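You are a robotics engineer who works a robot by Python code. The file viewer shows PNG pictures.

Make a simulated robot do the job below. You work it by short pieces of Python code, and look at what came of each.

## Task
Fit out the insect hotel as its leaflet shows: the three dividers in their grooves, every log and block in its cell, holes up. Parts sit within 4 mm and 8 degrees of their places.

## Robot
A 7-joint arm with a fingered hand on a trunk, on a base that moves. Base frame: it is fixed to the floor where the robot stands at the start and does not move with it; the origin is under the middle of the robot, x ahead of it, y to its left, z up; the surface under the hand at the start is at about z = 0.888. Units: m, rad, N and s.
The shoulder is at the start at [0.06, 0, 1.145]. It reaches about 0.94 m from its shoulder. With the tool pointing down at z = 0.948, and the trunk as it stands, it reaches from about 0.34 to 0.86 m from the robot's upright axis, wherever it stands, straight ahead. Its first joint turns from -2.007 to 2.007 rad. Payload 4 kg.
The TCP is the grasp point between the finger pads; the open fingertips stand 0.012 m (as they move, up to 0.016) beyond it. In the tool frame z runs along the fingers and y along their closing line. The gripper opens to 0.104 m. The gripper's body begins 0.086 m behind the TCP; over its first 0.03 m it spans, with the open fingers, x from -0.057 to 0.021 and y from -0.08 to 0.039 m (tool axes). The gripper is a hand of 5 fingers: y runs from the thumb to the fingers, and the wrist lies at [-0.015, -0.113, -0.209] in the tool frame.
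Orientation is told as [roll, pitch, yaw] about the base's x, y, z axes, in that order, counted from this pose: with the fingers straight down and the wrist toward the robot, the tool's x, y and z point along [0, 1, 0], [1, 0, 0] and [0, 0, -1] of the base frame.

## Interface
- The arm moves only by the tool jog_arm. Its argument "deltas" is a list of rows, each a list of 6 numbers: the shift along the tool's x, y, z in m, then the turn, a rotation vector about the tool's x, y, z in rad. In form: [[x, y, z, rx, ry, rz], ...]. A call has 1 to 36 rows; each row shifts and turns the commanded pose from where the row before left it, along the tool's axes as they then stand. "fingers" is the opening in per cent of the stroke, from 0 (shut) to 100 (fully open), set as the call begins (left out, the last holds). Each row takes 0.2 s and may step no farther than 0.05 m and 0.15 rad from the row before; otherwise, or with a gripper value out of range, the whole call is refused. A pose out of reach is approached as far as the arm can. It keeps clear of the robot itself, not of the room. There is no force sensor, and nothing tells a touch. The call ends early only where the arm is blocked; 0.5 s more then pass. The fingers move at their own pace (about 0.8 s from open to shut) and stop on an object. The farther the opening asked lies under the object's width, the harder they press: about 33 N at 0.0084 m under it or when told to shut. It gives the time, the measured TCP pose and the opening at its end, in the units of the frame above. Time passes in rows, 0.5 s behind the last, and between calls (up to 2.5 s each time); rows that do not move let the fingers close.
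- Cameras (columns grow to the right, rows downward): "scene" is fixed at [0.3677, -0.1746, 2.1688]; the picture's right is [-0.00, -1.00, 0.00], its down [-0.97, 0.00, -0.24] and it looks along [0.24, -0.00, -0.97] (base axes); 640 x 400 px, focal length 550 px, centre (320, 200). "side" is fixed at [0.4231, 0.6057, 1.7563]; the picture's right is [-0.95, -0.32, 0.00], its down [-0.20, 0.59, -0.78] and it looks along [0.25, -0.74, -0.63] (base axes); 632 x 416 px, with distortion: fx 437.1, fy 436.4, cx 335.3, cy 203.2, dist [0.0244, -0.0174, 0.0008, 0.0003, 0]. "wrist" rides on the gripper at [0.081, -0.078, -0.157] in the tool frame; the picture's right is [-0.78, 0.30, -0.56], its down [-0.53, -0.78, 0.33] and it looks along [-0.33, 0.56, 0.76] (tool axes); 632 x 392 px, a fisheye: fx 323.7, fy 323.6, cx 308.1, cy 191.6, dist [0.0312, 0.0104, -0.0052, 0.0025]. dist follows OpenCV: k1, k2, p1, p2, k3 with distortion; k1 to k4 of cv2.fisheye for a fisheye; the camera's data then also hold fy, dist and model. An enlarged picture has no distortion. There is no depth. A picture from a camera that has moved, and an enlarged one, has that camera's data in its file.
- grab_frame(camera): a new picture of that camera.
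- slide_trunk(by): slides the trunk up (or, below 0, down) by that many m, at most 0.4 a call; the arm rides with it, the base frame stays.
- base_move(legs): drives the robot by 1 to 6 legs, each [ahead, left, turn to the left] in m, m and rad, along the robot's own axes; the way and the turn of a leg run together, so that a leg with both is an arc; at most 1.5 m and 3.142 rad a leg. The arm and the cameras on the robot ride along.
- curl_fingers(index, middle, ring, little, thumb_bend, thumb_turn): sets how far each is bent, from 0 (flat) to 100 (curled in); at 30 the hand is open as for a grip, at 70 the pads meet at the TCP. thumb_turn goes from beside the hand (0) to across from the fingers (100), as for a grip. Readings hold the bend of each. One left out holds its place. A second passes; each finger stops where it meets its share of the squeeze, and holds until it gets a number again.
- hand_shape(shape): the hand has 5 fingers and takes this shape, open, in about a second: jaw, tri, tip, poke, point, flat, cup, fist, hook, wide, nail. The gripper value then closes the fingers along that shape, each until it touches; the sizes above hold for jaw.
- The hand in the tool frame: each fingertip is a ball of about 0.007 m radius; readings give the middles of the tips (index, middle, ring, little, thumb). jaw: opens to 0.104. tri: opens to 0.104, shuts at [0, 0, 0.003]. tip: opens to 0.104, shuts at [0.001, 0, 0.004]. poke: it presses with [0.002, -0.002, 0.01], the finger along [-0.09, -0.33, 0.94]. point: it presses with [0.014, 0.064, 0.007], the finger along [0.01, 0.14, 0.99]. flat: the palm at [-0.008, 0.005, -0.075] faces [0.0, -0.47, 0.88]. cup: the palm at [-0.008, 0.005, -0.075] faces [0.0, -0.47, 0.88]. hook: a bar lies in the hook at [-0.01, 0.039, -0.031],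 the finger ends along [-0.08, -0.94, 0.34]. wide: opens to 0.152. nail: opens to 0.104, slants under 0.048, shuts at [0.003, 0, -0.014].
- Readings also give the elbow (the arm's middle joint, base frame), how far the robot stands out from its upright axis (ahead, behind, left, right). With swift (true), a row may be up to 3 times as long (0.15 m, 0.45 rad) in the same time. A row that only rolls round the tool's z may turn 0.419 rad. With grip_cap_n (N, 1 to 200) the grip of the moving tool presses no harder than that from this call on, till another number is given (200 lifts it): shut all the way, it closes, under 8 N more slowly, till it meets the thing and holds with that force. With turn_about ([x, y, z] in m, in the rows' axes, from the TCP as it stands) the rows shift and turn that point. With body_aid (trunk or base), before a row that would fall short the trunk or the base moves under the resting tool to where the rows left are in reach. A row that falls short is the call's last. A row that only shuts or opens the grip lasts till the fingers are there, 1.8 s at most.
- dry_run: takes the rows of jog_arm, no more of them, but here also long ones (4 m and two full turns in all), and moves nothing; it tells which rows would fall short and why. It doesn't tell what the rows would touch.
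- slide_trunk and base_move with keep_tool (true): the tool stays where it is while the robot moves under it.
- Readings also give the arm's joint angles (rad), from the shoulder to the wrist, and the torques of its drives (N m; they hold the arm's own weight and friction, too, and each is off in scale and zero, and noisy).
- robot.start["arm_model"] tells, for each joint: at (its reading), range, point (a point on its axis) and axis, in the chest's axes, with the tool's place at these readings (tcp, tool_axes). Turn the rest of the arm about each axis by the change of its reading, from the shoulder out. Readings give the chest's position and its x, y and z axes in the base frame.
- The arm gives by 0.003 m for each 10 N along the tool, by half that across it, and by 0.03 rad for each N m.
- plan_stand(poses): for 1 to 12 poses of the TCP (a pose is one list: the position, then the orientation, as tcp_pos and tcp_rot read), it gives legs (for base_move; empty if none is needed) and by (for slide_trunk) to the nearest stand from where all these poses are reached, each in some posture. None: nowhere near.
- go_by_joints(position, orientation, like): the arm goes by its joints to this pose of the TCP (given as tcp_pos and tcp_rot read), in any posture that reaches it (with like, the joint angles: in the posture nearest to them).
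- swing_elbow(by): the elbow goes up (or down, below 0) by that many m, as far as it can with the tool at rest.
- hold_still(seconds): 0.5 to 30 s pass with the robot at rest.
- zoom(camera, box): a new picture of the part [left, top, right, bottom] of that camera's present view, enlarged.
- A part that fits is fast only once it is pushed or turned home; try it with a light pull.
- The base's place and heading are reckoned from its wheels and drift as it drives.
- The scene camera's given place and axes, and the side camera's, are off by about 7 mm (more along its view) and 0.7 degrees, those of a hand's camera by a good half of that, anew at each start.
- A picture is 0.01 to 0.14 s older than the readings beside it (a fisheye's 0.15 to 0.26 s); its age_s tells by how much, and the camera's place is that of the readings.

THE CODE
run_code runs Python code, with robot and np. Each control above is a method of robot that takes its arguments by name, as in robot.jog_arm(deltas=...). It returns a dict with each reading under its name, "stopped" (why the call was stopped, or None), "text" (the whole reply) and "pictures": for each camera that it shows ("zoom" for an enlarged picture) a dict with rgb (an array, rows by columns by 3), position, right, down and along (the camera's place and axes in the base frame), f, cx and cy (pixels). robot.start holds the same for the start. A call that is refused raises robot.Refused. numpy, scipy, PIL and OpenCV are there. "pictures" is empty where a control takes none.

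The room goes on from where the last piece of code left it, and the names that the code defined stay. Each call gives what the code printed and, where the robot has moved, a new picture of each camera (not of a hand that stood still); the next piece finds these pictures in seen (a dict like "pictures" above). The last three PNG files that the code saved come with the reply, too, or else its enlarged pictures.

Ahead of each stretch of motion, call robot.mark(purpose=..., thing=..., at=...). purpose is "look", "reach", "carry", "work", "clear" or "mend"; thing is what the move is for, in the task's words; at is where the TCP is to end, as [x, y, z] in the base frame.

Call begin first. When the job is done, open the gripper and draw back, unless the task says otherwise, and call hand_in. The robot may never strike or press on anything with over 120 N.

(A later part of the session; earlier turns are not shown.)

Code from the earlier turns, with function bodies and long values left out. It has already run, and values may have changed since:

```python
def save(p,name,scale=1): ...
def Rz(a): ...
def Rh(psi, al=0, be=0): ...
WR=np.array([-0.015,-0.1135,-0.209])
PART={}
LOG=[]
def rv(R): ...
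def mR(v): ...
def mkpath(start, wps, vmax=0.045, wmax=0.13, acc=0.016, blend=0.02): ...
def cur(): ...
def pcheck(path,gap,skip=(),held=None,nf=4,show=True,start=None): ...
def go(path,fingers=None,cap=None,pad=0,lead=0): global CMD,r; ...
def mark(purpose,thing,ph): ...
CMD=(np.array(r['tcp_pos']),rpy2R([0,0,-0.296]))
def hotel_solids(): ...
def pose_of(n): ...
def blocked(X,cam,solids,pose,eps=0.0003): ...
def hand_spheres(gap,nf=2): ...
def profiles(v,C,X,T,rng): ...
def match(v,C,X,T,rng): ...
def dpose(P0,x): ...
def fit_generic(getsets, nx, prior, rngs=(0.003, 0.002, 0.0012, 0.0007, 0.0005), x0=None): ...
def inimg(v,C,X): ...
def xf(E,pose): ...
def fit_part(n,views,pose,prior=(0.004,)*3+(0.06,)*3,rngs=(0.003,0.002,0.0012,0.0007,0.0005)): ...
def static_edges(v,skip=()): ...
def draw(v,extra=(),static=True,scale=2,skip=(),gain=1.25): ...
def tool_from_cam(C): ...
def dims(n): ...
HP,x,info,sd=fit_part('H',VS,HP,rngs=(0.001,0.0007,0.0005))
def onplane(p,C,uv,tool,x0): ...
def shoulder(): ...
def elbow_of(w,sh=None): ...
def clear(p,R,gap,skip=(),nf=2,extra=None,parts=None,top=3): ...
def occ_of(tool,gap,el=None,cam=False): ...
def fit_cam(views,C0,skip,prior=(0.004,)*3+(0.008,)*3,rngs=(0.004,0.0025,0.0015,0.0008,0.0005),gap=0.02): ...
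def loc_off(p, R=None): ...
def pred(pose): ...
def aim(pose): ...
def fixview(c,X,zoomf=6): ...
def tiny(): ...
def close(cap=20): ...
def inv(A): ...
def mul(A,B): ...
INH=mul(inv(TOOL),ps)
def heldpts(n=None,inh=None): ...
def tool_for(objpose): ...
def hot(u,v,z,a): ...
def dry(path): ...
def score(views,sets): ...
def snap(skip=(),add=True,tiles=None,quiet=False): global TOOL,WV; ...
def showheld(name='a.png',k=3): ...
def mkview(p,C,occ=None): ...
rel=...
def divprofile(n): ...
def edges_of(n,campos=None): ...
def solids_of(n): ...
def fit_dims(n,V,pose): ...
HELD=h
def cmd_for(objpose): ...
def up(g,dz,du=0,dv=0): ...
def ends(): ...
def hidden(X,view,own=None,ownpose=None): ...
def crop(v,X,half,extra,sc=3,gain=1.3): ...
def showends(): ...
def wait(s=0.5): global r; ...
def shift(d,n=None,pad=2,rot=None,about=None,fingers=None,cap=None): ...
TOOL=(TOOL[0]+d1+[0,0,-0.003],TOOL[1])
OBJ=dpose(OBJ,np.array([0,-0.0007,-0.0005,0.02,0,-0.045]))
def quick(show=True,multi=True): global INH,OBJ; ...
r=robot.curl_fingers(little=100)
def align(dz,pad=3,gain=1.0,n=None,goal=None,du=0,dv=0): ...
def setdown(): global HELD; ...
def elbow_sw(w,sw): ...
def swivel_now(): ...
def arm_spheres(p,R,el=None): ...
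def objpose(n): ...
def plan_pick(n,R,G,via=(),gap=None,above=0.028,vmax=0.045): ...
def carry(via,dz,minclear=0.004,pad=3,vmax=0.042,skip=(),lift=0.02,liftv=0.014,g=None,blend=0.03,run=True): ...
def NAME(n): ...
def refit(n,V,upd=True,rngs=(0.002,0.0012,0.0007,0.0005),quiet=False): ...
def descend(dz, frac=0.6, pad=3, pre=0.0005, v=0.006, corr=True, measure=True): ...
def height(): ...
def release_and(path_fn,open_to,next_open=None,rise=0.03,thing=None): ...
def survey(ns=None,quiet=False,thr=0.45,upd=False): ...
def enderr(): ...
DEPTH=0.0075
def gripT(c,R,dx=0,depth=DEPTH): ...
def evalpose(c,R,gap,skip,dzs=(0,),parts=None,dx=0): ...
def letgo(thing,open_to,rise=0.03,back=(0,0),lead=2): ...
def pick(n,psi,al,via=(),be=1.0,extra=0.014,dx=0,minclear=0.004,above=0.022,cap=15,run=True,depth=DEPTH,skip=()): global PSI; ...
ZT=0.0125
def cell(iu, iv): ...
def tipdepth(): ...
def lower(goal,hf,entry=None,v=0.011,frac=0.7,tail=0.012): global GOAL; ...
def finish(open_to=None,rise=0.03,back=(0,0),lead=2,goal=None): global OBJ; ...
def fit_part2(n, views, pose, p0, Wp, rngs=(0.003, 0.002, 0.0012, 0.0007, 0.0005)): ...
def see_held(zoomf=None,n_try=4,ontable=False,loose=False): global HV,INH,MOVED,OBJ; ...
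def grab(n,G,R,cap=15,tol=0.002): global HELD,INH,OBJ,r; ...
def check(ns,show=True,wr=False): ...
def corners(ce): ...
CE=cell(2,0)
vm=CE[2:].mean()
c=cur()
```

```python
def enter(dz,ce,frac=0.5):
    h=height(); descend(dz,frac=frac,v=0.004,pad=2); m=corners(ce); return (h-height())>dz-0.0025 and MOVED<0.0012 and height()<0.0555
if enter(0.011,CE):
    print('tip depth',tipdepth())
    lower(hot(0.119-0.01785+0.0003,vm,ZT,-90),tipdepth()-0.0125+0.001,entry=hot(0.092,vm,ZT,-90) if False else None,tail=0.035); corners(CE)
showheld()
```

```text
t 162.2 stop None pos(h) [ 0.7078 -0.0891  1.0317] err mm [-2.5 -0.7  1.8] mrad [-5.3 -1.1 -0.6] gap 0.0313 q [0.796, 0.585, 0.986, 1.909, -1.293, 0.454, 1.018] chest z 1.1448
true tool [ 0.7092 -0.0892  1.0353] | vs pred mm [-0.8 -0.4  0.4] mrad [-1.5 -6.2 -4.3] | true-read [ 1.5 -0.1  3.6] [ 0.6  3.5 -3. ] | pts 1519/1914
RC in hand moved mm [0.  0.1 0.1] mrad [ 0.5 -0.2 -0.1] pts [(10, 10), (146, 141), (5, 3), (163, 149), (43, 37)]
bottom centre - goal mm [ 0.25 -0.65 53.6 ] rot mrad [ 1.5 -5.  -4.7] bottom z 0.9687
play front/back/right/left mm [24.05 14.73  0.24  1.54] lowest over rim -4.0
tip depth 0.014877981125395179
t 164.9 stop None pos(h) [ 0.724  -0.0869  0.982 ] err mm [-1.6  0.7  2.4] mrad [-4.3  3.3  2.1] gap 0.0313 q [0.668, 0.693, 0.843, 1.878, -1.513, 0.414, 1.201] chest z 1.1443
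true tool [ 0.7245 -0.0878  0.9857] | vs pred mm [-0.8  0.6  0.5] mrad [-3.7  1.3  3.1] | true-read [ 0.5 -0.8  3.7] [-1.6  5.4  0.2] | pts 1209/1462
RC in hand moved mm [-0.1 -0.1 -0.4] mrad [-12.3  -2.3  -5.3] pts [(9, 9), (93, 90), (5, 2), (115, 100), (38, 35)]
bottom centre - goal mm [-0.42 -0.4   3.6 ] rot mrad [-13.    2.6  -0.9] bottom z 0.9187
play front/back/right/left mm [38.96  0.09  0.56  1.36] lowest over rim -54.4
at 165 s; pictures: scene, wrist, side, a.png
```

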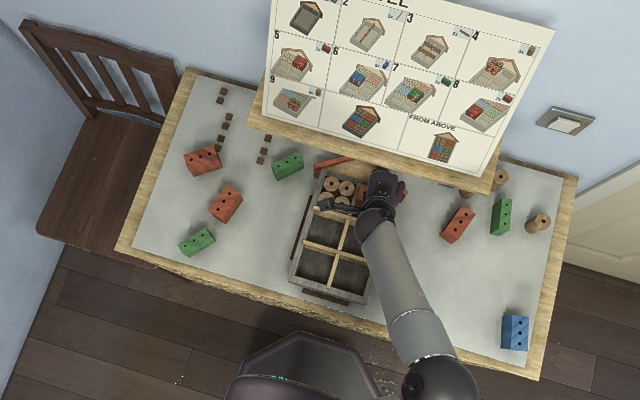

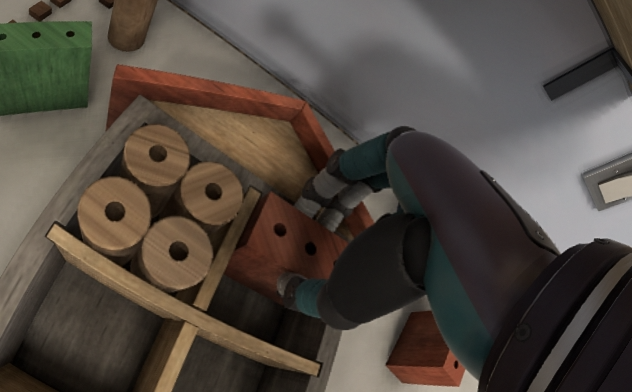

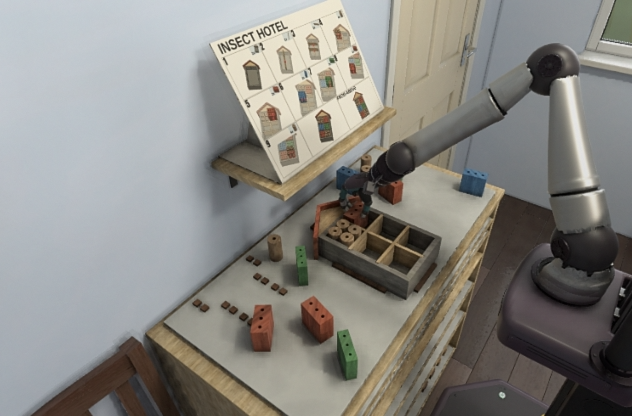

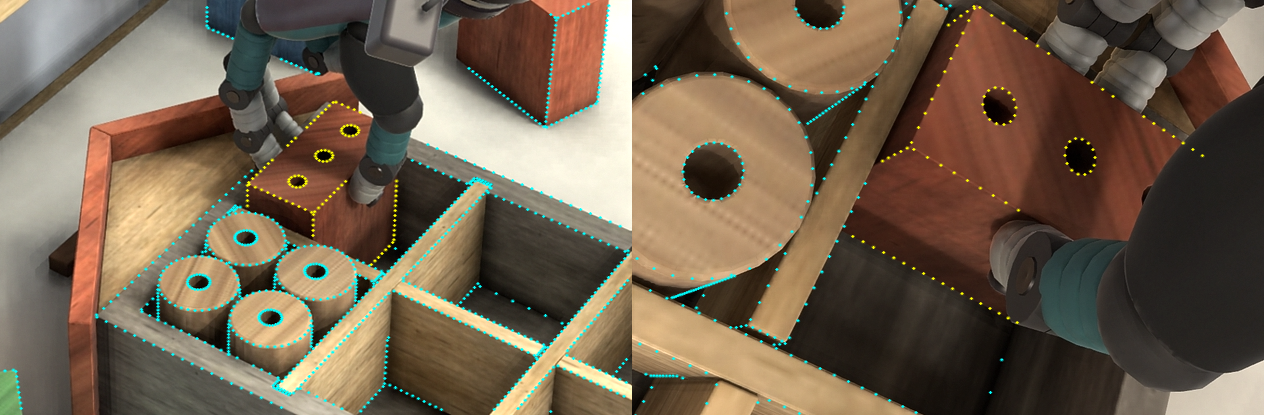

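```python
finish(goal=hot(0.119-0.01785-0.0002,vm,ZT,-90),rise=0.028); c=cur()
ok=pick('RD',PART['RD']['a']+90,0,via=[(c[0]+[-0.03,-0.04,0.004],Rh(10,0,1)),([0.70,-0.27,1.005],Rh(58,0,1))])
if ok: check(['RC']); showheld()
```

```text
t 167.0 stop None pos(h) [ 0.7241 -0.0894  1.0106] err mm [-1.5 -1.8  3. ] mrad [-6.3  3.3  2.1] gap 0.0456 q [0.719, 0.653, 0.913, 1.862, -1.36, 0.447, 1.052] chest z 1.1443
15 rows; clearances:
   ('RD', (0.0068, 'f0', [0.726, -0.291, 0.975]))
   ('roof', (0.0142, 'f0', [0.724, -0.09, 1.01]))
   ('RC', (0.018, 'f0', [0.724, -0.09, 1.01]))
   ('hB', (0.0262, 'f0', [0.724, -0.09, 1.01]))
   ('D1', (0.0318, 'th', [0.704, -0.118, 1.016]))
reach 0.595
t 171.0 stop None pos(h) [ 0.7247 -0.2925  0.9673] err mm [-1.6 -1.9  2.6] mrad [ 2.3  4.7 -2.2] gap 0.0494 q [1.119, 1.489, 1.541, 1.121, -0.85, 1.363, -1.292] chest z 1.1429
true tool [ 0.7257 -0.2933  0.9708] | vs pred mm [-0.6 -2.6  1.7] mrad [-2.2 -3.  -2.7] | true-read [ 1.1 -0.7  3.5] [-4.2 -1.1 -0.5] | pts 621/827
off grip mm (x,y,z tool) [-0.3 -2.6 -1.8] swivel -86
t 171.6 stop None pos(h) [ 0.7262 -0.2896  0.9663] err mm [-0.7 -1.5  3.3] mrad [ 1.7  2.8 -2.3] gap 0.0494 q [1.114, 1.489, 1.539, 1.127, -0.85, 1.356, -1.285] chest z 1.1429
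t 173.3 stop None pos(h) [ 0.7262 -0.2895  0.9658] err mm [-0.7 -1.4  2.8] mrad [ 2.3  4.7 -2.2] gap 0.0312 q [1.115, 1.489, 1.539, 1.127, -0.85, 1.356, -1.285] chest z 1.1428
gap 0.0313 [59.0, 59.0, 100.0, 100.0, 58.0, 100.0] [ 0.0086  0.0218  0.0046 -0.0071  0.022   0.0038  0.0003 -0.0237  0.0036]
true tool [ 0.7274 -0.2895  0.9694] | vs pred mm [0.9 0.9 0.6] mrad [2.3 1.4 1.2] | true-read [ 1.2 -0.   3.5] [-1.6  0.7  1.1] | pts 491/640
RD in hand moved mm [0.5 1.4 0. ] mrad [-6.5 -2.6 -0.8] pts [(10, 9), (149, 131), (5, 3), (159, 142), (128, 99)]
RC in hotel mm [100.69 -40.5   12.32] yaw -90.03 pts [(146, 143), (167, 159)]
at 174 s; pictures: scene, wrist, side, b.png, a.png
```

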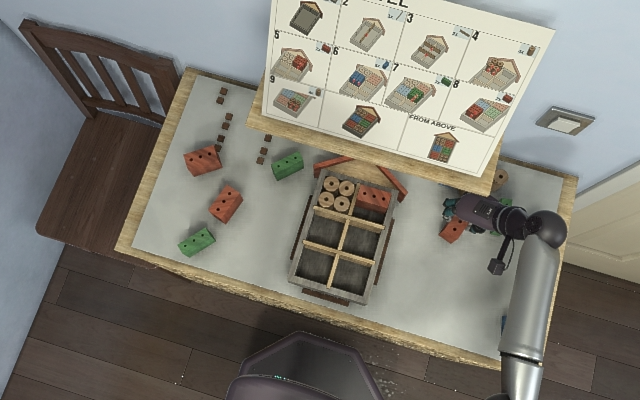

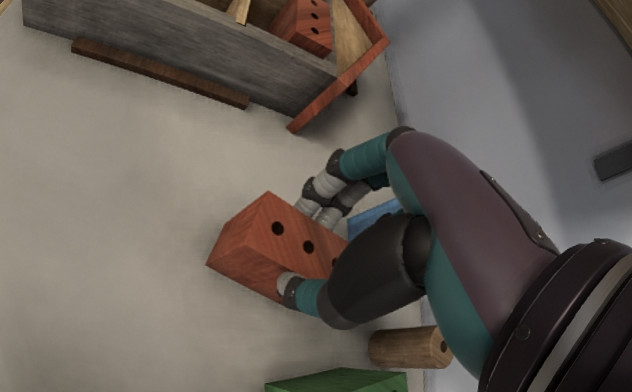

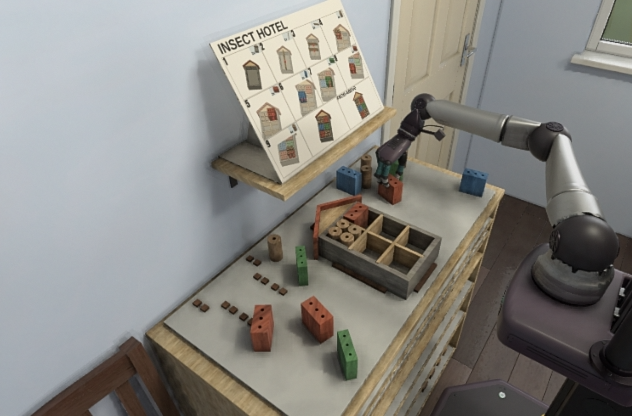

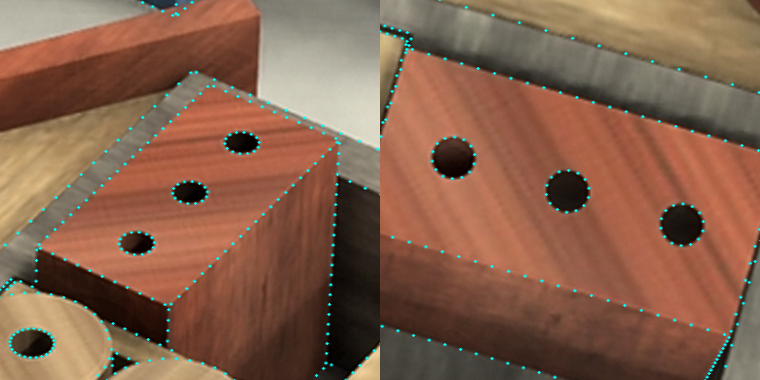

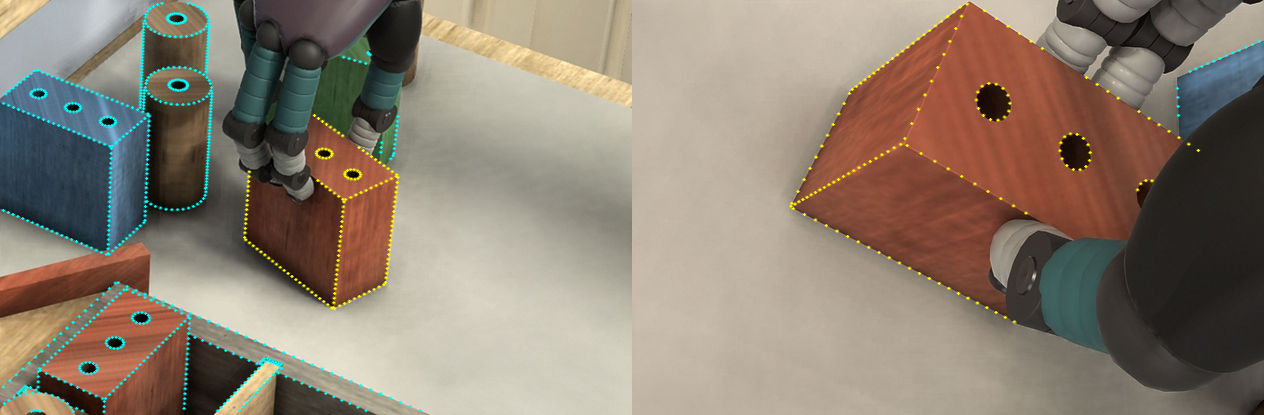

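```python
def inh(n): return mul(inv(HP),pose_of(n))[0]
CE=cell(2,0); CE[1]=inh('RC')[0]-0.01785; um=CE[:2].mean()
GOAL=hot(um,vm,ZT,-90); c=cur()
if carry([(c[0]+[-0.035,0.01,0.085],Rh(58,0,1)),([0.66,-0.17,1.056],Rh(20,0,1)),([0.675,-0.10,1.055],None)],0.058+0.005,g=up(GOAL,0,-0.004),minclear=0.003):
    m=corners(CE); showheld()
```

```text
17 rows; clearances:
   ('D1', (0.0051, 'held', [0.683, -0.09, 1.045]))
   ('hR', (0.0052, 'held', [0.683, -0.09, 1.045]))
   ('DL', (0.0053, 'held', [0.683, -0.09, 1.045]))
   ('RC', (0.0055, 'held', [0.683, -0.09, 1.045]))
   ('shelf', (0.0206, 'palm', [0.684, -0.256, 1.055]))
t 179.0 stop None pos(h) [ 0.6817 -0.0894  1.041 ] err mm [-1.6  0.5  1.7] mrad [1.  3.9 1.1] gap 0.0312 q [0.869, 0.492, 1.014, 1.991, -1.201, 0.389, 0.976] chest z 1.1451
true tool [ 0.6822 -0.089   1.0438] | vs pred mm [-0.7  1.3 -0.7] mrad [ 4.6  0.4 -2.4] | true-read [0.5 0.4 2.8] [-0.7  3.3 -3.4] | pts 1404/1823
RD in hand moved mm [-0.1 -0.1  0.7] mrad [-1.2 -0.5  2.7] pts [(10, 7), (150, 124), (5, 0), (182, 144), (57, 23)]
bottom centre - goal mm [-4.78  1.35 63.03] rot mrad [3.5 0.  0.4] bottom z 0.9782
play front/back/right/left mm [-3.32  6.25  2.32 -0.38] lowest over rim 5.4
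at 179 s; pictures: scene, wrist, side, a.png
```

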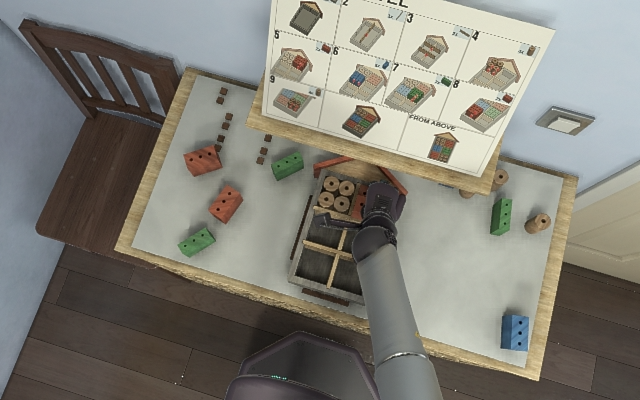

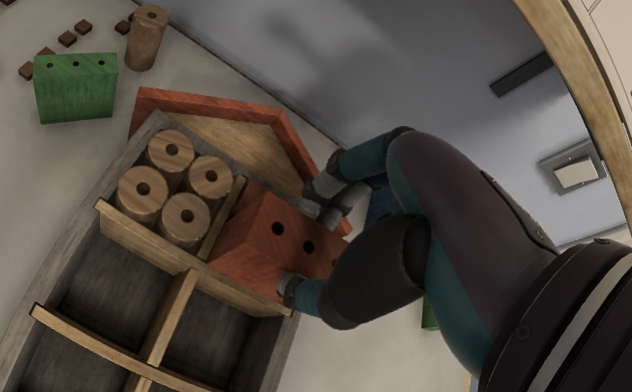

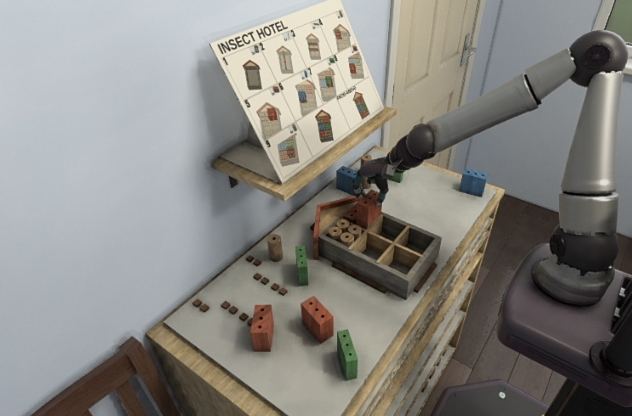

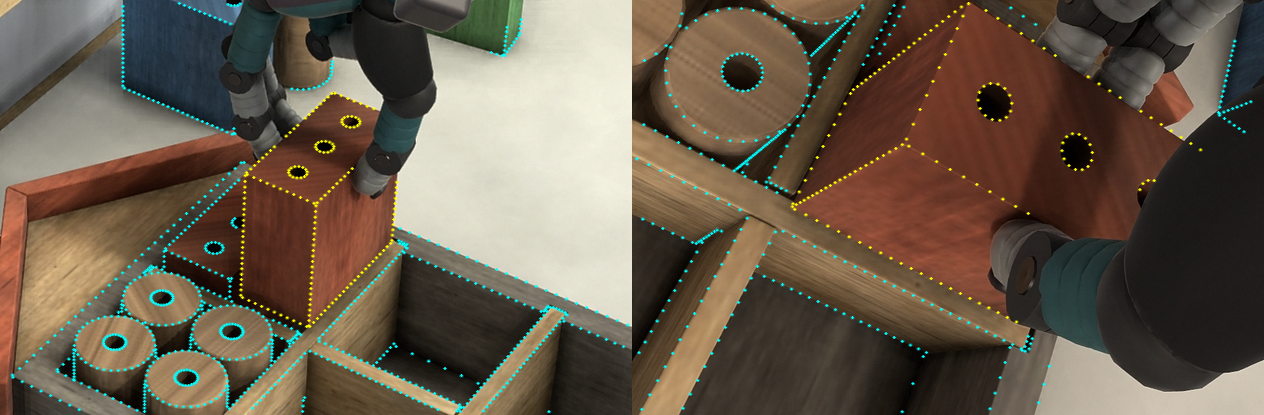

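```python
if enter(0.0095,CE):
    print('tip depth',tipdepth())
    descend(height()-tipdepth()-0.0008,frac=0,v=0.01,pad=2); corners(CE)
showheld()
```

```text
t 180.2 stop None pos(h) [ 0.6867 -0.089   1.0349] err mm [-1.4  2.1  5.1] mrad [2.8 1.9 0.3] gap 0.0312 q [0.829, 0.51, 0.97, 1.981, -1.241, 0.375, 1.011] chest z 1.1452
true tool [ 0.6878 -0.0894  1.0368] | vs pred mm [0.3 1.8 1.8] mrad [ 6.4 -1.  -0.5] | true-read [ 1.1 -0.4  1.9] [ 0.3  4.1 -1.2] | pts 1397/1788
RD in hand moved mm [ 0.   0.5 -0.6] mrad [-34.7  -5.3  -6.2] pts [(10, 8), (145, 125), (5, 3), (163, 141), (58, 58)]
bottom centre - goal mm [ 1.26 -1.   55.46] rot mrad [-30.2  -6.4  -4.7] bottom z 0.9706
play front/back/right/left mm [ 2.57  0.04 -0.1   1.91] lowest over rim -3.2
tip depth 0.016088601446026862
t 182.1 stop None pos(h) [ 0.6854 -0.0926  0.9945] err mm [-1.3 -2.6  3.2] mrad [ 2.8  2.9 -1.7] gap 0.0312 q [0.688, 0.543, 0.785, 2.011, -1.51, 0.293, 1.286] chest z 1.1451
true tool [ 0.6866 -0.091   0.9981] | vs pred mm [ 0.2 -0.9  0.9] mrad [ 3.1  0.2 -1. ] | true-read [1.1 1.7 3.6] [-1.4  4.6  0. ] | pts 1271/1561
RD in hand moved mm [ 0.1 -0.4 -0.5] mrad [41.8  0.5  0.4] pts [(10, 9), (89, 83), (5, 2), (107, 61), (41, 38)]
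bottom centre - goal mm [ 0.   -0.16 16.24] rot mrad [ 9.9 -4.3 -5.1] bottom z 0.9314
play front/back/right/left mm [1.3  1.29 0.72 1.05] lowest over rim -41.7
at 182 s; pictures: scene, wrist, side, a.png
```

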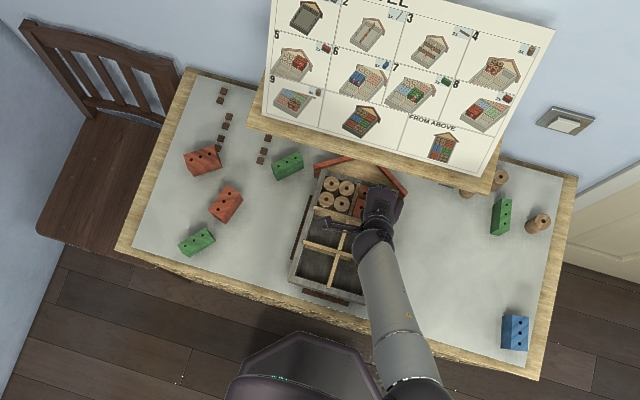

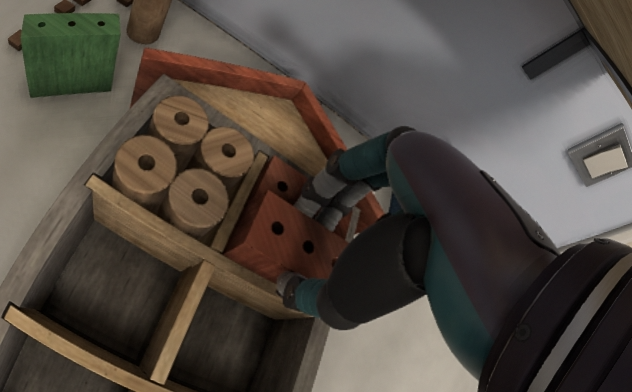

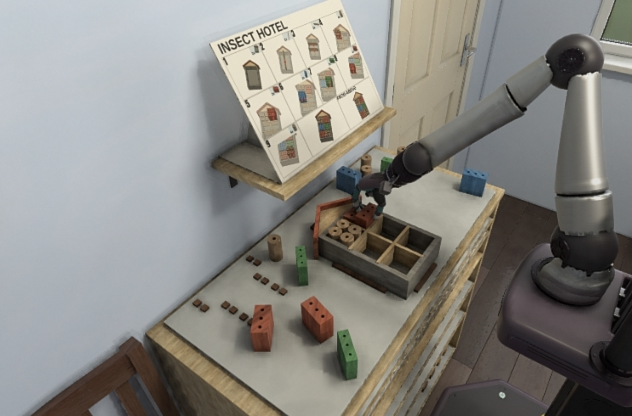

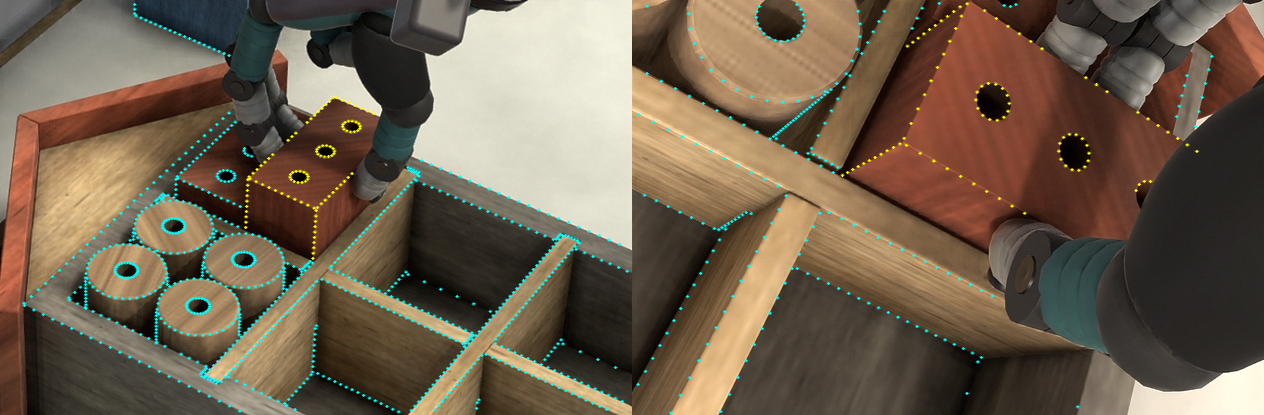

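```python
for al in(15,20,25,30):
    R=Rh(90+PART['BB']['a'],al,1); dep=0.006+0.0085*np.sin(np.radians(al))
    for dx in(0,-0.006):
        G=gripT(PART['BB']['c']+[-dx,0,0],R,0,dep)
        print(al,dx,'reach %.3f'%np.linalg.norm(G+R@WR-shoulder()),[ (clear(G+np.array(d),R,g,skip=['BB'],top=1)[0]) for d,g in[((0,0,0),0.048),((0,0,0.027),0.048),((-0.06,0,0.03),0.034),((-0.12,0,0.04),0.034),((-0.16,0,0.085),0.034)]])
```

```text
15 0 reach 0.677 [(0.0025, 'shelf', 'forearm'), (0.0037, 'shelf', 'forearm'), (0.0173, 'shelf', 'wrist'), (0.0144, 'shelf', 'wrist'), (0.0101, 'shelf', 'palm')]
15 -0.006 reach 0.682 [(-0.0004, 'shelf', 'forearm'), (0.0, 'shelf', 'forearm'), (0.0173, 'shelf', 'wrist'), (0.0127, 'shelf', 'wrist'), (0.0056, 'shelf', 'palm')]
20 0 reach 0.660 [(0.0048, 'LH', 'th'), (0.0086, 'shelf', 'forearm'), (0.0197, 'shelf', 'wrist'), (0.022, 'shelf', 'wrist'), (0.0193, 'shelf', 'palm')]
20 -0.006 reach 0.666 [(0.0072, 'shelf', 'forearm'), (0.0071, 'shelf', 'forearm'), (0.0175, 'LH', 'th'), (0.0192, 'shelf', 'wrist'), (0.0142, 'shelf', 'palm')]
25 0 reach 0.644 [(0.0029, 'LH', 'th'), (0.0149, 'shelf', 'forearm'), (0.0195, 'LH', 'th'), (0.0319, 'shelf', 'wrist'), (0.0296, 'shelf', 'palm')]
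25 -0.006 reach 0.650 [(0.0072, 'LH', 'th'), (0.012, 'shelf', 'forearm'), (0.0169, 'LH', 'th'), (0.0284, 'shelf', 'wrist'), (0.0241, 'shelf', 'palm')]
30 0 reach 0.629 [(0.0008, 'LH', 'th'), (0.0182, 'LH', 'th'), (0.019, 'LH', 'th'), (0.0422, 'shelf', 'wrist'), (0.0397, 'shelf', 'palm')]
30 -0.006 reach 0.634 [(0.0051, 'LH', 'th'), (0.02, 'shelf', 'forearm'), (0.0164, 'LH', 'th'), (0.0387, 'shelf', 'wrist'), (0.0345, 'shelf', 'palm')]
at 182 s; pictures: none, as the robot has not moved
```

```python
finish(rise=0.022)
def pick(n,psi,al,via=(),be=1.0,extra=0.014,off=(0,0,0),minclear=0.004,above=0.022,cap=15,run=True,depth=None,skip=(),stop=False):
    global PK
    if survey([n],quiet=True,upd=True): print('part not where expected'); return False
    R=Rh(psi,al,be); depth=depth or max(DEPTH+0.0005,0.006+0.0085*abs(np.sin(np.radians(al))))
    G=gripT(PART[n]['c']+off,R,0,depth); gap=dims(n)[1]+extra
    if n[0]=='L': G=G+R[:,1]*0.0007
    via=[(np.array(w[0],float),R if w[1] is None else w[1]) for w in via]
    if stop:
        a=aim((G,R)); path=mkpath(cur(),via+[(a[0]+[0,0,0.973+above-G[2]],a[1],0.025)],blend=0.03); full=path+[a]
    else: full=path=plan_pick(n,R,G,via=via,above=above)
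    o=pcheck([pred(q) for q in full],gap,skip=skip); print('reach',np.linalg.norm(G+R@WR-shoulder()).round(3)); PK=(n,G,R,cap,full)
    if o[0][1][0]<minclear or not run: print('NOT RUN'); return False
    mark('reach',NAME(n),G); go(path,fingers=gap/0.00104,pad=2)
    if stop:
        snap(); print('swivel',swivel_now()); c=cur(); e=c[0]+G-TOOL[0]; Rc=R@TOOL[1].T@c[1]
        go(mkpath(c,[(np.r_[e[:2],c[0][2]-0.004],Rc,0.01),(e,Rc,0.012)],blend=0.004),pad=2)
    grab(n,G,R,cap=cap); return True
SWS=(-55,-90); c=cur()
viaBB=[(c[0]+[-0.02,-0.05,0.0],Rh(15,5,1)),([0.68,-0.235,1.005],Rh(75,18,1)),([0.76,-0.248,1.0],None)]
ok=pick('BB',90+PART['BB']['a'],20,via=viaBB,extra=0.012,off=(0.006,0,0),above=0.023,run=False,stop=True)
dry(PK[4]); tiny()
```

```text
t 184.2 stop None pos(h) [ 0.6859 -0.0917  1.0154] err mm [-0.9 -1.6  2.1] mrad [ 2.8  2.9 -3.7] gap 0.0451 q [0.754, 0.511, 0.869, 1.998, -1.326, 0.325, 1.107] chest z 1.1451
22 rows; clearances:
   ('BB', (0.0058, 'f0', [0.859, -0.25, 0.968]))
   ('LH', (0.0093, 'th', [0.859, -0.25, 0.968]))
   ('shelf', (0.0134, 'wrist', [0.756, -0.248, 1.005]))
   ('RC', (0.0202, 'f1', [0.686, -0.092, 1.015]))
   ('RD', (0.0221, 'th', [0.686, -0.092, 1.015]))
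reach 0.666
NOT RUN
every row is in reach
at 184 s; pictures: scene, wrist, side, a.png
```

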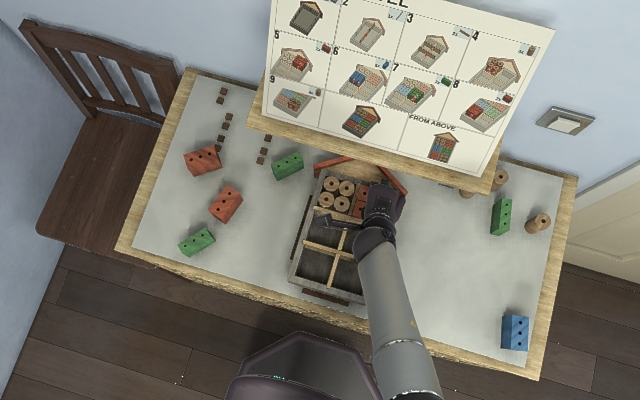

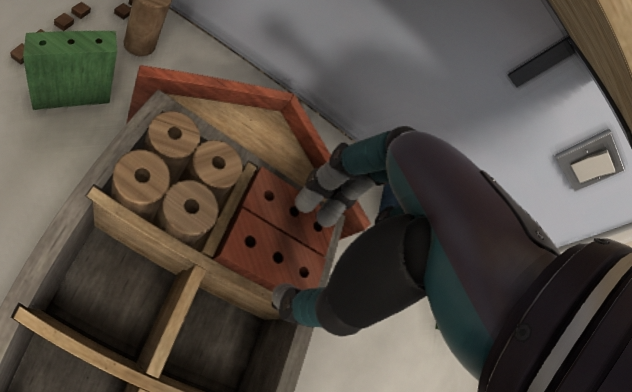

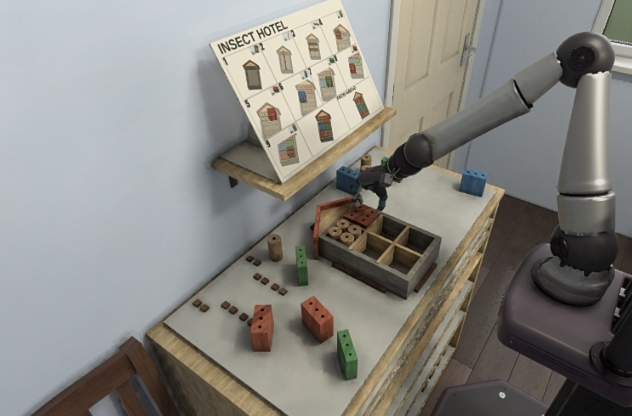

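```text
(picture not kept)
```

```python
viaBB=[(c[0]+[-0.02,-0.05,0.0],Rh(15,5,1)),([0.675,-0.245,1.0],Rh(75,18,1)),([0.76,-0.258,0.994],None)]
ok=pick('BB',90+PART['BB']['a'],20,via=viaBB,extra=0.012,off=(0.006,0,0),above=0.022,stop=True)
if ok: check(['RC','RD'],show=False); showheld()
```

```text
22 rows; clearances:
   ('BB', (0.0059, 'f0', [0.859, -0.25, 0.977]))
   ('LH', (0.0093, 'th', [0.859, -0.25, 0.968]))
   ('RC', (0.0202, 'f1', [0.686, -0.092, 1.015]))
   ('shelf', (0.0213, 'wrist', [0.859, -0.25, 0.995]))
   ('RD', (0.0221, 'f0', [0.668, -0.148, 1.018]))
reach 0.665
t 188.9 stop None pos(h) [ 0.8595 -0.2486  0.9927] err mm [-0.6 -0.9  2.8] mrad [-2.8  4.8 -1. ] gap 0.046 q [0.744, 1.506, 1.606, 0.644, -0.859, 1.41, -1.815] chest z 1.1465
true tool [ 0.8587 -0.2506  0.9956] | vs pred mm [-0.8 -1.   0.7] mrad [-5.   3.4 -4.3] | true-read [-0.9 -2.   2.9] [-3.8  2.  -4.1] | pts 594/746
swivel -90
t 190.8 stop None pos(h) [ 0.8597 -0.2463  0.9628] err mm [-1.2  0.4  1. ] mrad [-0.   2.9  0.6] gap 0.046 q [0.749, 1.571, 1.639, 0.658, -0.913, 1.384, -1.838] chest z 1.1496
true tool [ 0.8602 -0.2489  0.9663] | vs pred mm [ 0.6  0.7 -1.2] mrad [ 1.2 -3.6  3.9] | true-read [ 0.6 -2.6  3.5] [-4.5  0.1 -1.2] | pts 463/548
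off grip mm (x,y,z tool) [-0.3  0.7  1.5] swivel -92
t 192.1 stop None pos(h) [ 0.8597 -0.246   0.9625] err mm [-1.2  0.7  0.7] mrad [-0.   3.9  0.6] gap 0.0307 q [0.749, 1.571, 1.637, 0.658, -0.913, 1.384, -1.838] chest z 1.1496
gap 0.0315 [59.0, 60.0, 99.0, 100.0, 57.0, 100.0] [ 0.0089  0.0208  0.0048 -0.009   0.0202  0.004   0.0006 -0.0248  0.0034]
true tool [ 0.8603 -0.2479  0.9655] | vs pred mm [ 0.4  1.4 -1.4] mrad [0.4 0.5 0.3] | true-read [ 0.7 -1.8  3. ] [-4.7  2.4 -2.8] | pts 287/361
BB in hand moved mm [0.2 0.9 0. ] mrad [-2.7  4.2 -4.7] pts [(1, 1), (34, 33), (8, 7), (131, 129), (5, 2), (147, 127)]
RC in hotel mm [100.67 -40.52  12.41] yaw -89.97 pts [(119, 109), (125, 114)]
RD in hotel mm [ 63.12 -41.4   12.39] yaw -90.1 pts [(122, 104), (122, 118)]
at 193 s; pictures: scene, wrist, side, a.png
```

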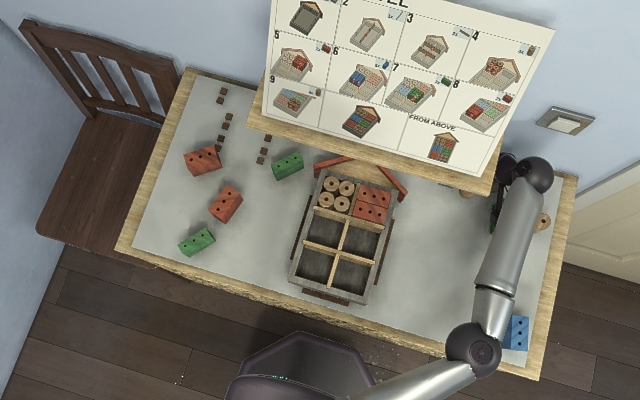

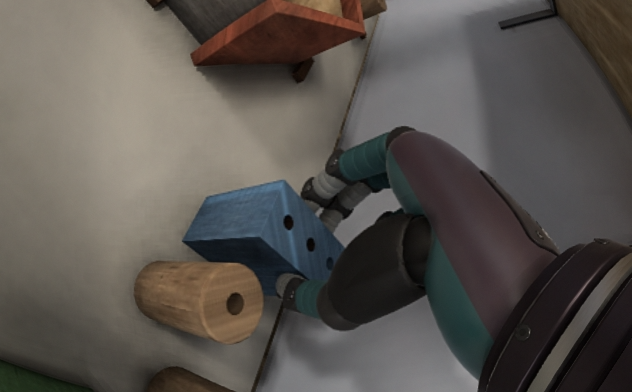

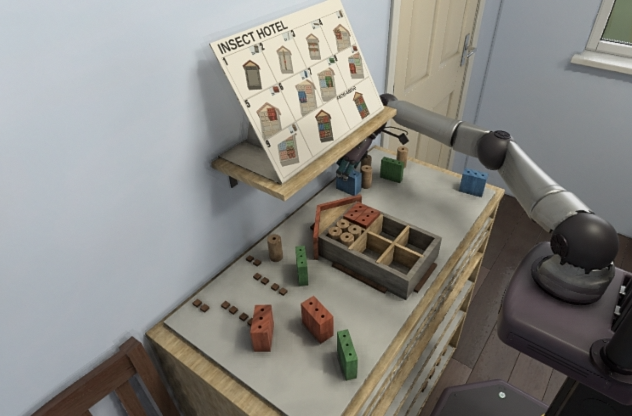

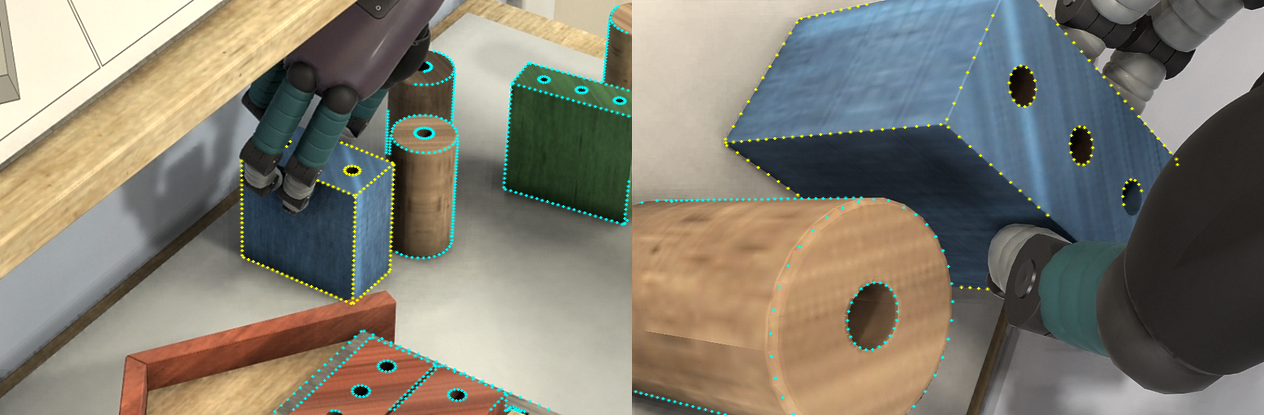

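```python
CE=cell(1,1); print(CE); um=CE[:2].mean()
GOAL=hot(um,0.034,ZT,0); c=cur()
if carry([(c[0]+[-0.04,0,0.031],c[1]),(c[0]+[-0.15,0,0.035],c[1]),([0.635,-0.225,1.058],None),([0.625,-0.03,1.058],None)],0.058+0.005,lift=0.024,minclear=0.003):
    m=corners(CE); showheld()
```

```text
[-0.0377  0.0362  0.0039  0.078 ]
18 rows; clearances:
   ('D2', (0.0052, 'held', [0.628, -0.014, 1.041]))
   ('D1', (0.0054, 'held', [0.628, -0.014, 1.041]))
   ('LE', (0.0103, 'held', [0.628, -0.015, 1.042]))
   ('LD', (0.0111, 'held', [0.628, -0.014, 1.041]))
   ('LH', (0.0128, 'th', [0.86, -0.248, 0.969]))
t 197.3 stop None pos(h) [ 0.6264 -0.0125  1.0389] err mm [-0.4  0.2  2.9] mrad [-3.2  2.2  1.4] gap 0.0315 q [1.127, 1.26, 1.653, 1.977, -0.962, 0.824, -0.977] chest z 1.1492
true tool [ 0.6269 -0.0135  1.0427] | vs pred mm [-1.2  0.2  2. ] mrad [-4.9  0.5  2.5] | true-read [ 0.4 -1.   3.8] [-4.2  2.  -2.4] | pts 1316/1615
BB in hand moved mm [ 0.1 -0.  -0.1] mrad [ 1.5 -2.6  0.2] pts [(1, 1), (33, 33), (8, 6), (149, 146), (5, 2), (152, 140), (47, 37)]
bottom centre - goal mm [-0.97 -0.07 64.97] rot mrad [-3.4 -2.   2.6] bottom z 0.9803
play front/back/right/left mm [-0.05  1.88 12.04 26.12] lowest over rim 7.3
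at 197 s; pictures: scene, wrist, side, a.png
```

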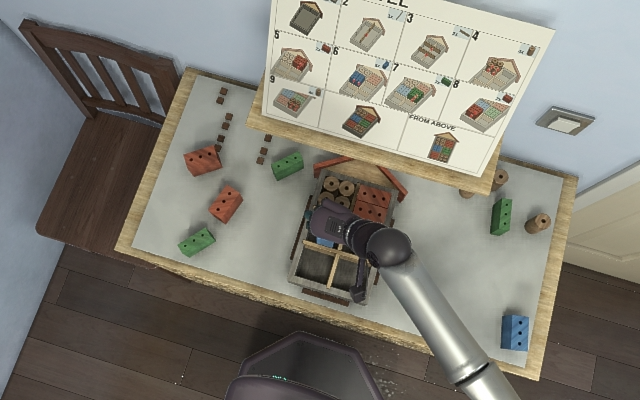

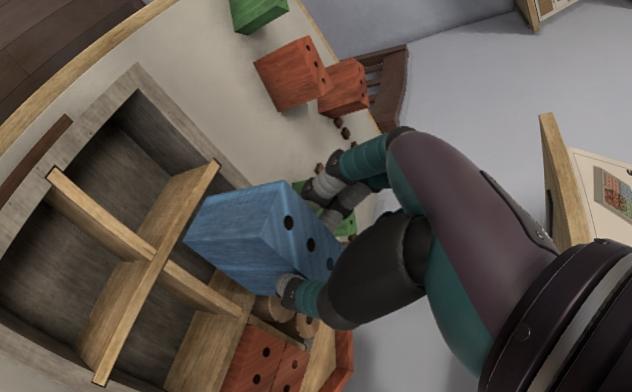

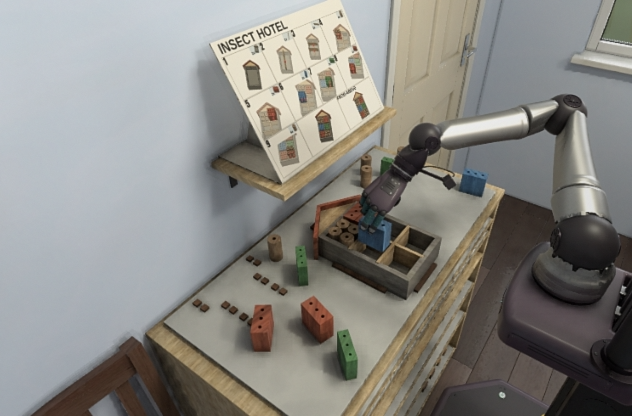

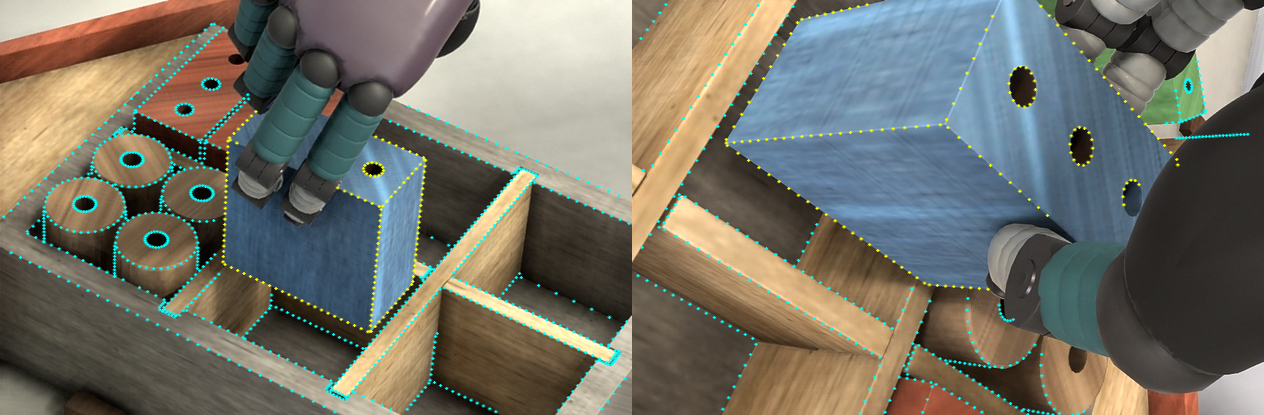

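```python
def seat_entry(ce,need=0.00035):
    m=corners(ce)
    for k in range(3):
        if m.min()>=need: break
        descend(max(0.0006,height()-0.0605),frac=0.6,v=0.004,pad=2); m=corners(ce)
    if m.min()<0.0001: print('NOT ALIGNED'); return False
    h=height(); dz=h-0.0535
    descend(dz,frac=0,v=0.004,pad=2,corr=m.min()<0.0005); corners(ce); return height()<0.056 and MOVED<0.0012
def thumbdepth():
    t=TOOL[0]+np.array(r['fingertips'])[4]@TOOL[1].T; return float(OBJ[0][2]-t[2]+0.008)
if seat_entry(CE):
    print('tip depth',tipdepth(),thumbdepth())
    lower(hot(um,CE[2]+0.01785-0.0003,ZT,0),thumbdepth()-0.0125+0.001,tail=0.035); corners(CE)
showheld()
```

```text
play front/back/right/left mm [-0.05  1.88 12.04 26.12] lowest over rim 7.3
t 198.4 stop None pos(h) [ 0.6269 -0.0126  1.0349] err mm [-1.   0.1  3.4] mrad [-5.2  3.   5. ] gap 0.0315 q [1.124, 1.271, 1.649, 1.976, -0.974, 0.826, -0.974] chest z 1.1469
true tool [ 0.6282 -0.0133  1.0385] | vs pred mm [-0.5  0.4  1.5] mrad [-5.  -2.3  3.5] | true-read [ 1.3 -0.7  3.6] [-3.9 -1.3 -4.1] | pts 1273/1553
BB in hand moved mm [-0.1  0.1 -0.2] mrad [-1.9  3.8  4. ] pts [(1, 0), (34, 32), (8, 1), (150, 125), (4, 2), (152, 102), (47, 38)]
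bottom centre - goal mm [ 0.14  0.07 60.57] rot mrad [-5.   0.5  7. ] bottom z 0.9759
play front/back/right/left mm [ 0.98  0.7  12.02 25.83] lowest over rim 3.0
t 200.1 stop None pos(h) [ 0.6274 -0.013   1.0282] err mm [-0.4 -0.2  3.8] mrad [-3.2  4.1  5. ] gap 0.0315 q [1.121, 1.278, 1.632, 1.977, -0.986, 0.812, -0.976] chest z 1.1469
true tool [ 0.6286 -0.0128  1.0309] | vs pred mm [0.1 0.8 0.6] mrad [-3.6 -1.2  2.6] | true-read [1.2 0.2 2.7] [-5.5 -1.7 -4.3] | pts 1192/1480
BB in hand moved mm [-0.  -0.2  0.4] mrad [ 2.6 -4.9 -4.4] pts [(31, 31), (4, 3), (135, 131), (5, 3), (137, 131), (47, 33)]
bottom centre - goal mm [ 0.85  0.54 53.37] rot mrad [-2.1 -3.7  2.5] bottom z 0.9687
play front/back/right/left mm [ 1.77  0.07 12.65 25.53] lowest over rim -4.3
tip depth 0.022047137134345807 0.01970176966616232
t 203.0 stop None pos(h) [ 0.6263 -0.0252  0.9829] err mm [-0.8  0.7  3.7] mrad [-1.7  2.5  0.8] gap 0.0315 q [1.14, 1.337, 1.527, 2.0, -1.044, 0.744, -1.025] chest z 1.1469
true tool [ 0.6273 -0.0258  0.9856] | vs pred mm [-0.8  0.9  0.9] mrad [-0.8  0.9 -1.8] | true-read [ 1.  -0.7  2.7] [-2.8  2.8 -5. ] | pts 888/1121
BB in hand moved mm [ 0.1  0.1 -0.3] mrad [ 1.1 -5.8  2.2] pts [(16, 16), (83, 78), (5, 3), (82, 70), (6, 6)]
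bottom centre - goal mm [-0.29  0.52  7.9 ] rot mrad [ 4.8 -4.  -1.9] bottom z 0.9232
play front/back/right/left mm [ 0.64  1.22  0.15 38.07] lowest over rim -49.8
at 203 s; pictures: scene, wrist, side, a.png
```

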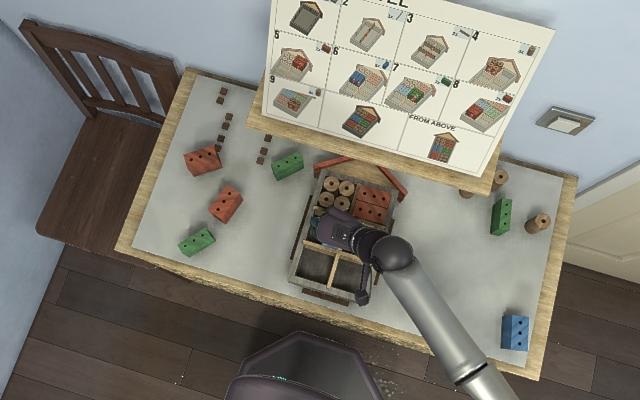

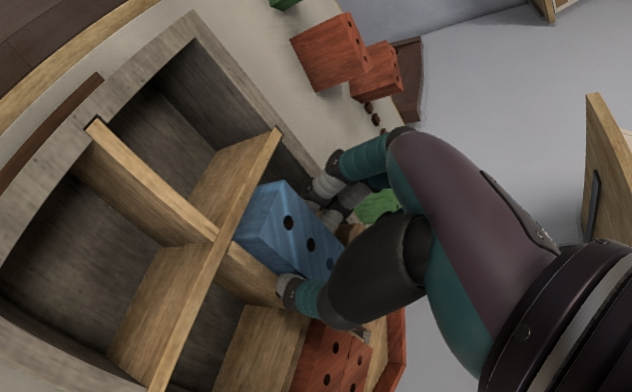

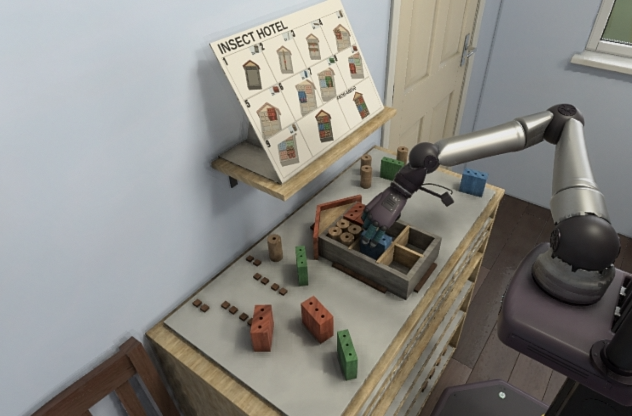

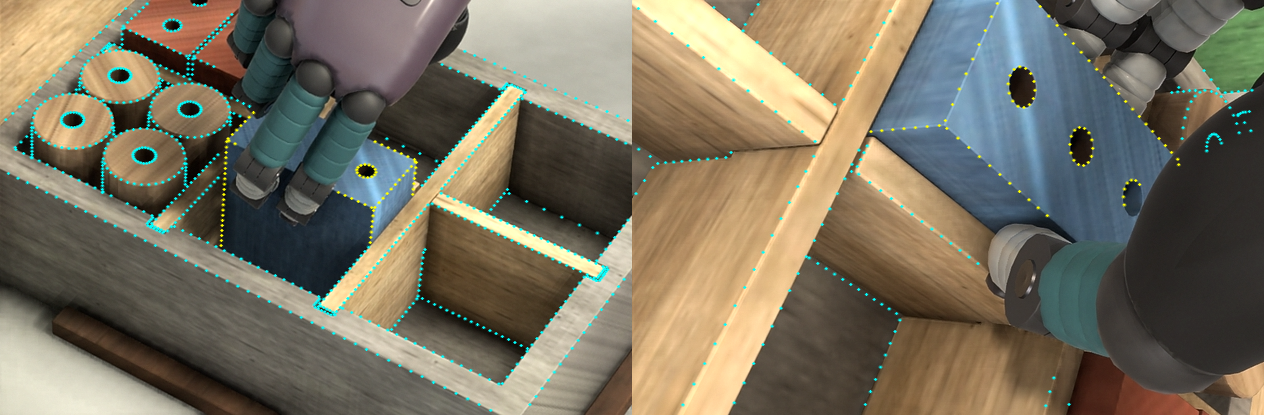

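```python
finish(goal=hot(um,CE[2]+0.01785+0.0002,ZT,0),rise=0.032); c=cur()
via=[(c[0]+[-0.02,-0.06,0.003],Rh(91,16,1))]
pick('BA',90+PART['BA']['a'],0,via=via,run=False)
if dry(PK[4]):
    ok=pick('BA',90+PART['BA']['a'],0,via=via)
    if ok: check(['BB'],show=False); showheld()
```

```text
t 205.1 stop None pos(h) [ 0.6254 -0.0251  1.0138] err mm [-1.8  0.7  2.6] mrad [-0.7  2.5 -0.2] gap 0.0454 q [1.15, 1.321, 1.6, 1.991, -1.014, 0.801, -1.004] chest z 1.1507
15 rows; clearances:
   ('BA', (0.0066, 'th', [0.528, -0.467, 0.979]))
   ('BB', (0.0179, 'f0', [0.626, -0.029, 1.013]))
   ('hR', (0.0281, 'f0', [0.591, -0.169, 1.013]))
   ('D2', (0.0283, 'f0', [0.591, -0.169, 1.013]))
   ('DL', (0.0297, 'th', [0.626, -0.029, 1.013]))
reach 0.61
NOT RUN
every row is in reach

15 rows; clearances:
   ('BA', (0.0066, 'th', [0.528, -0.467, 0.979]))
   ('BB', (0.0179, 'f0', [0.626, -0.029, 1.013]))
   ('hR', (0.0281, 'f0', [0.591, -0.169, 1.013]))
   ('D2', (0.0283, 'f0', [0.591, -0.169, 1.013]))
   ('DL', (0.0297, 'th', [0.626, -0.029, 1.013]))
reach 0.61
t 208.6 stop None pos(h) [ 0.5261 -0.4685  0.9663] err mm [-1.3 -1.7  1.9] mrad [-0.9 -0.5  0.1] gap 0.0489 q [1.433, 1.382, 1.344, 1.042, -0.738, 1.834, -2.119] chest z 1.1427
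true tool [ 0.5278 -0.4671  0.9721] | vs pred mm [0.3 0.5 3.3] mrad [-8.2 -3.8 -0.4] | true-read [1.7 1.4 5.8] [-4.5  0.9 -2.2] | pts 169/184
off grip mm (x,y,z tool) [-0.4  0.5 -3.3] swivel -72
t 209.9 stop None pos(h) [ 0.5263 -0.4691  0.9644] err mm [-0.9 -1.8  3.3] mrad [-1.7 -1.6 -0.9] gap 0.0489 q [1.431, 1.386, 1.34, 1.04, -0.74, 1.831, -2.122] chest z 1.1427
t 211.5 stop None pos(h) [ 0.5262 -0.469   0.9643] err mm [-0.9 -1.7  3.2] mrad [-1.7 -1.6 -0.9] gap 0.0305 q [1.431, 1.386, 1.34, 1.042, -0.74, 1.831, -2.122] chest z 1.1427
gap 0.0315 [58.0, 58.0, 100.0, 100.0, 58.0, 100.0] [ 0.0087  0.0221  0.0047 -0.0086  0.0224  0.0038  0.0008 -0.0231  0.0028]
true tool [ 0.5286 -0.4681  0.9677] | vs pred mm [ 1.1 -0.4 -0.8] mrad [0.6 1.  4.2] | true-read [2.3 0.9 3.4] [-2.3  3.3  3.1] | pts 10/10
BA in hand moved mm [0.1 0.2 0. ] mrad [-7.3 -1.9 -1.2] pts [(14, 4), (149, 60), (5, 3), (131, 110), (104, 86)]
BB in hotel mm [ 0.47 21.96 12.22] yaw 0.04 pts [(123, 107), (124, 118)]
at 212 s; pictures: scene, wrist, side, a.png
```

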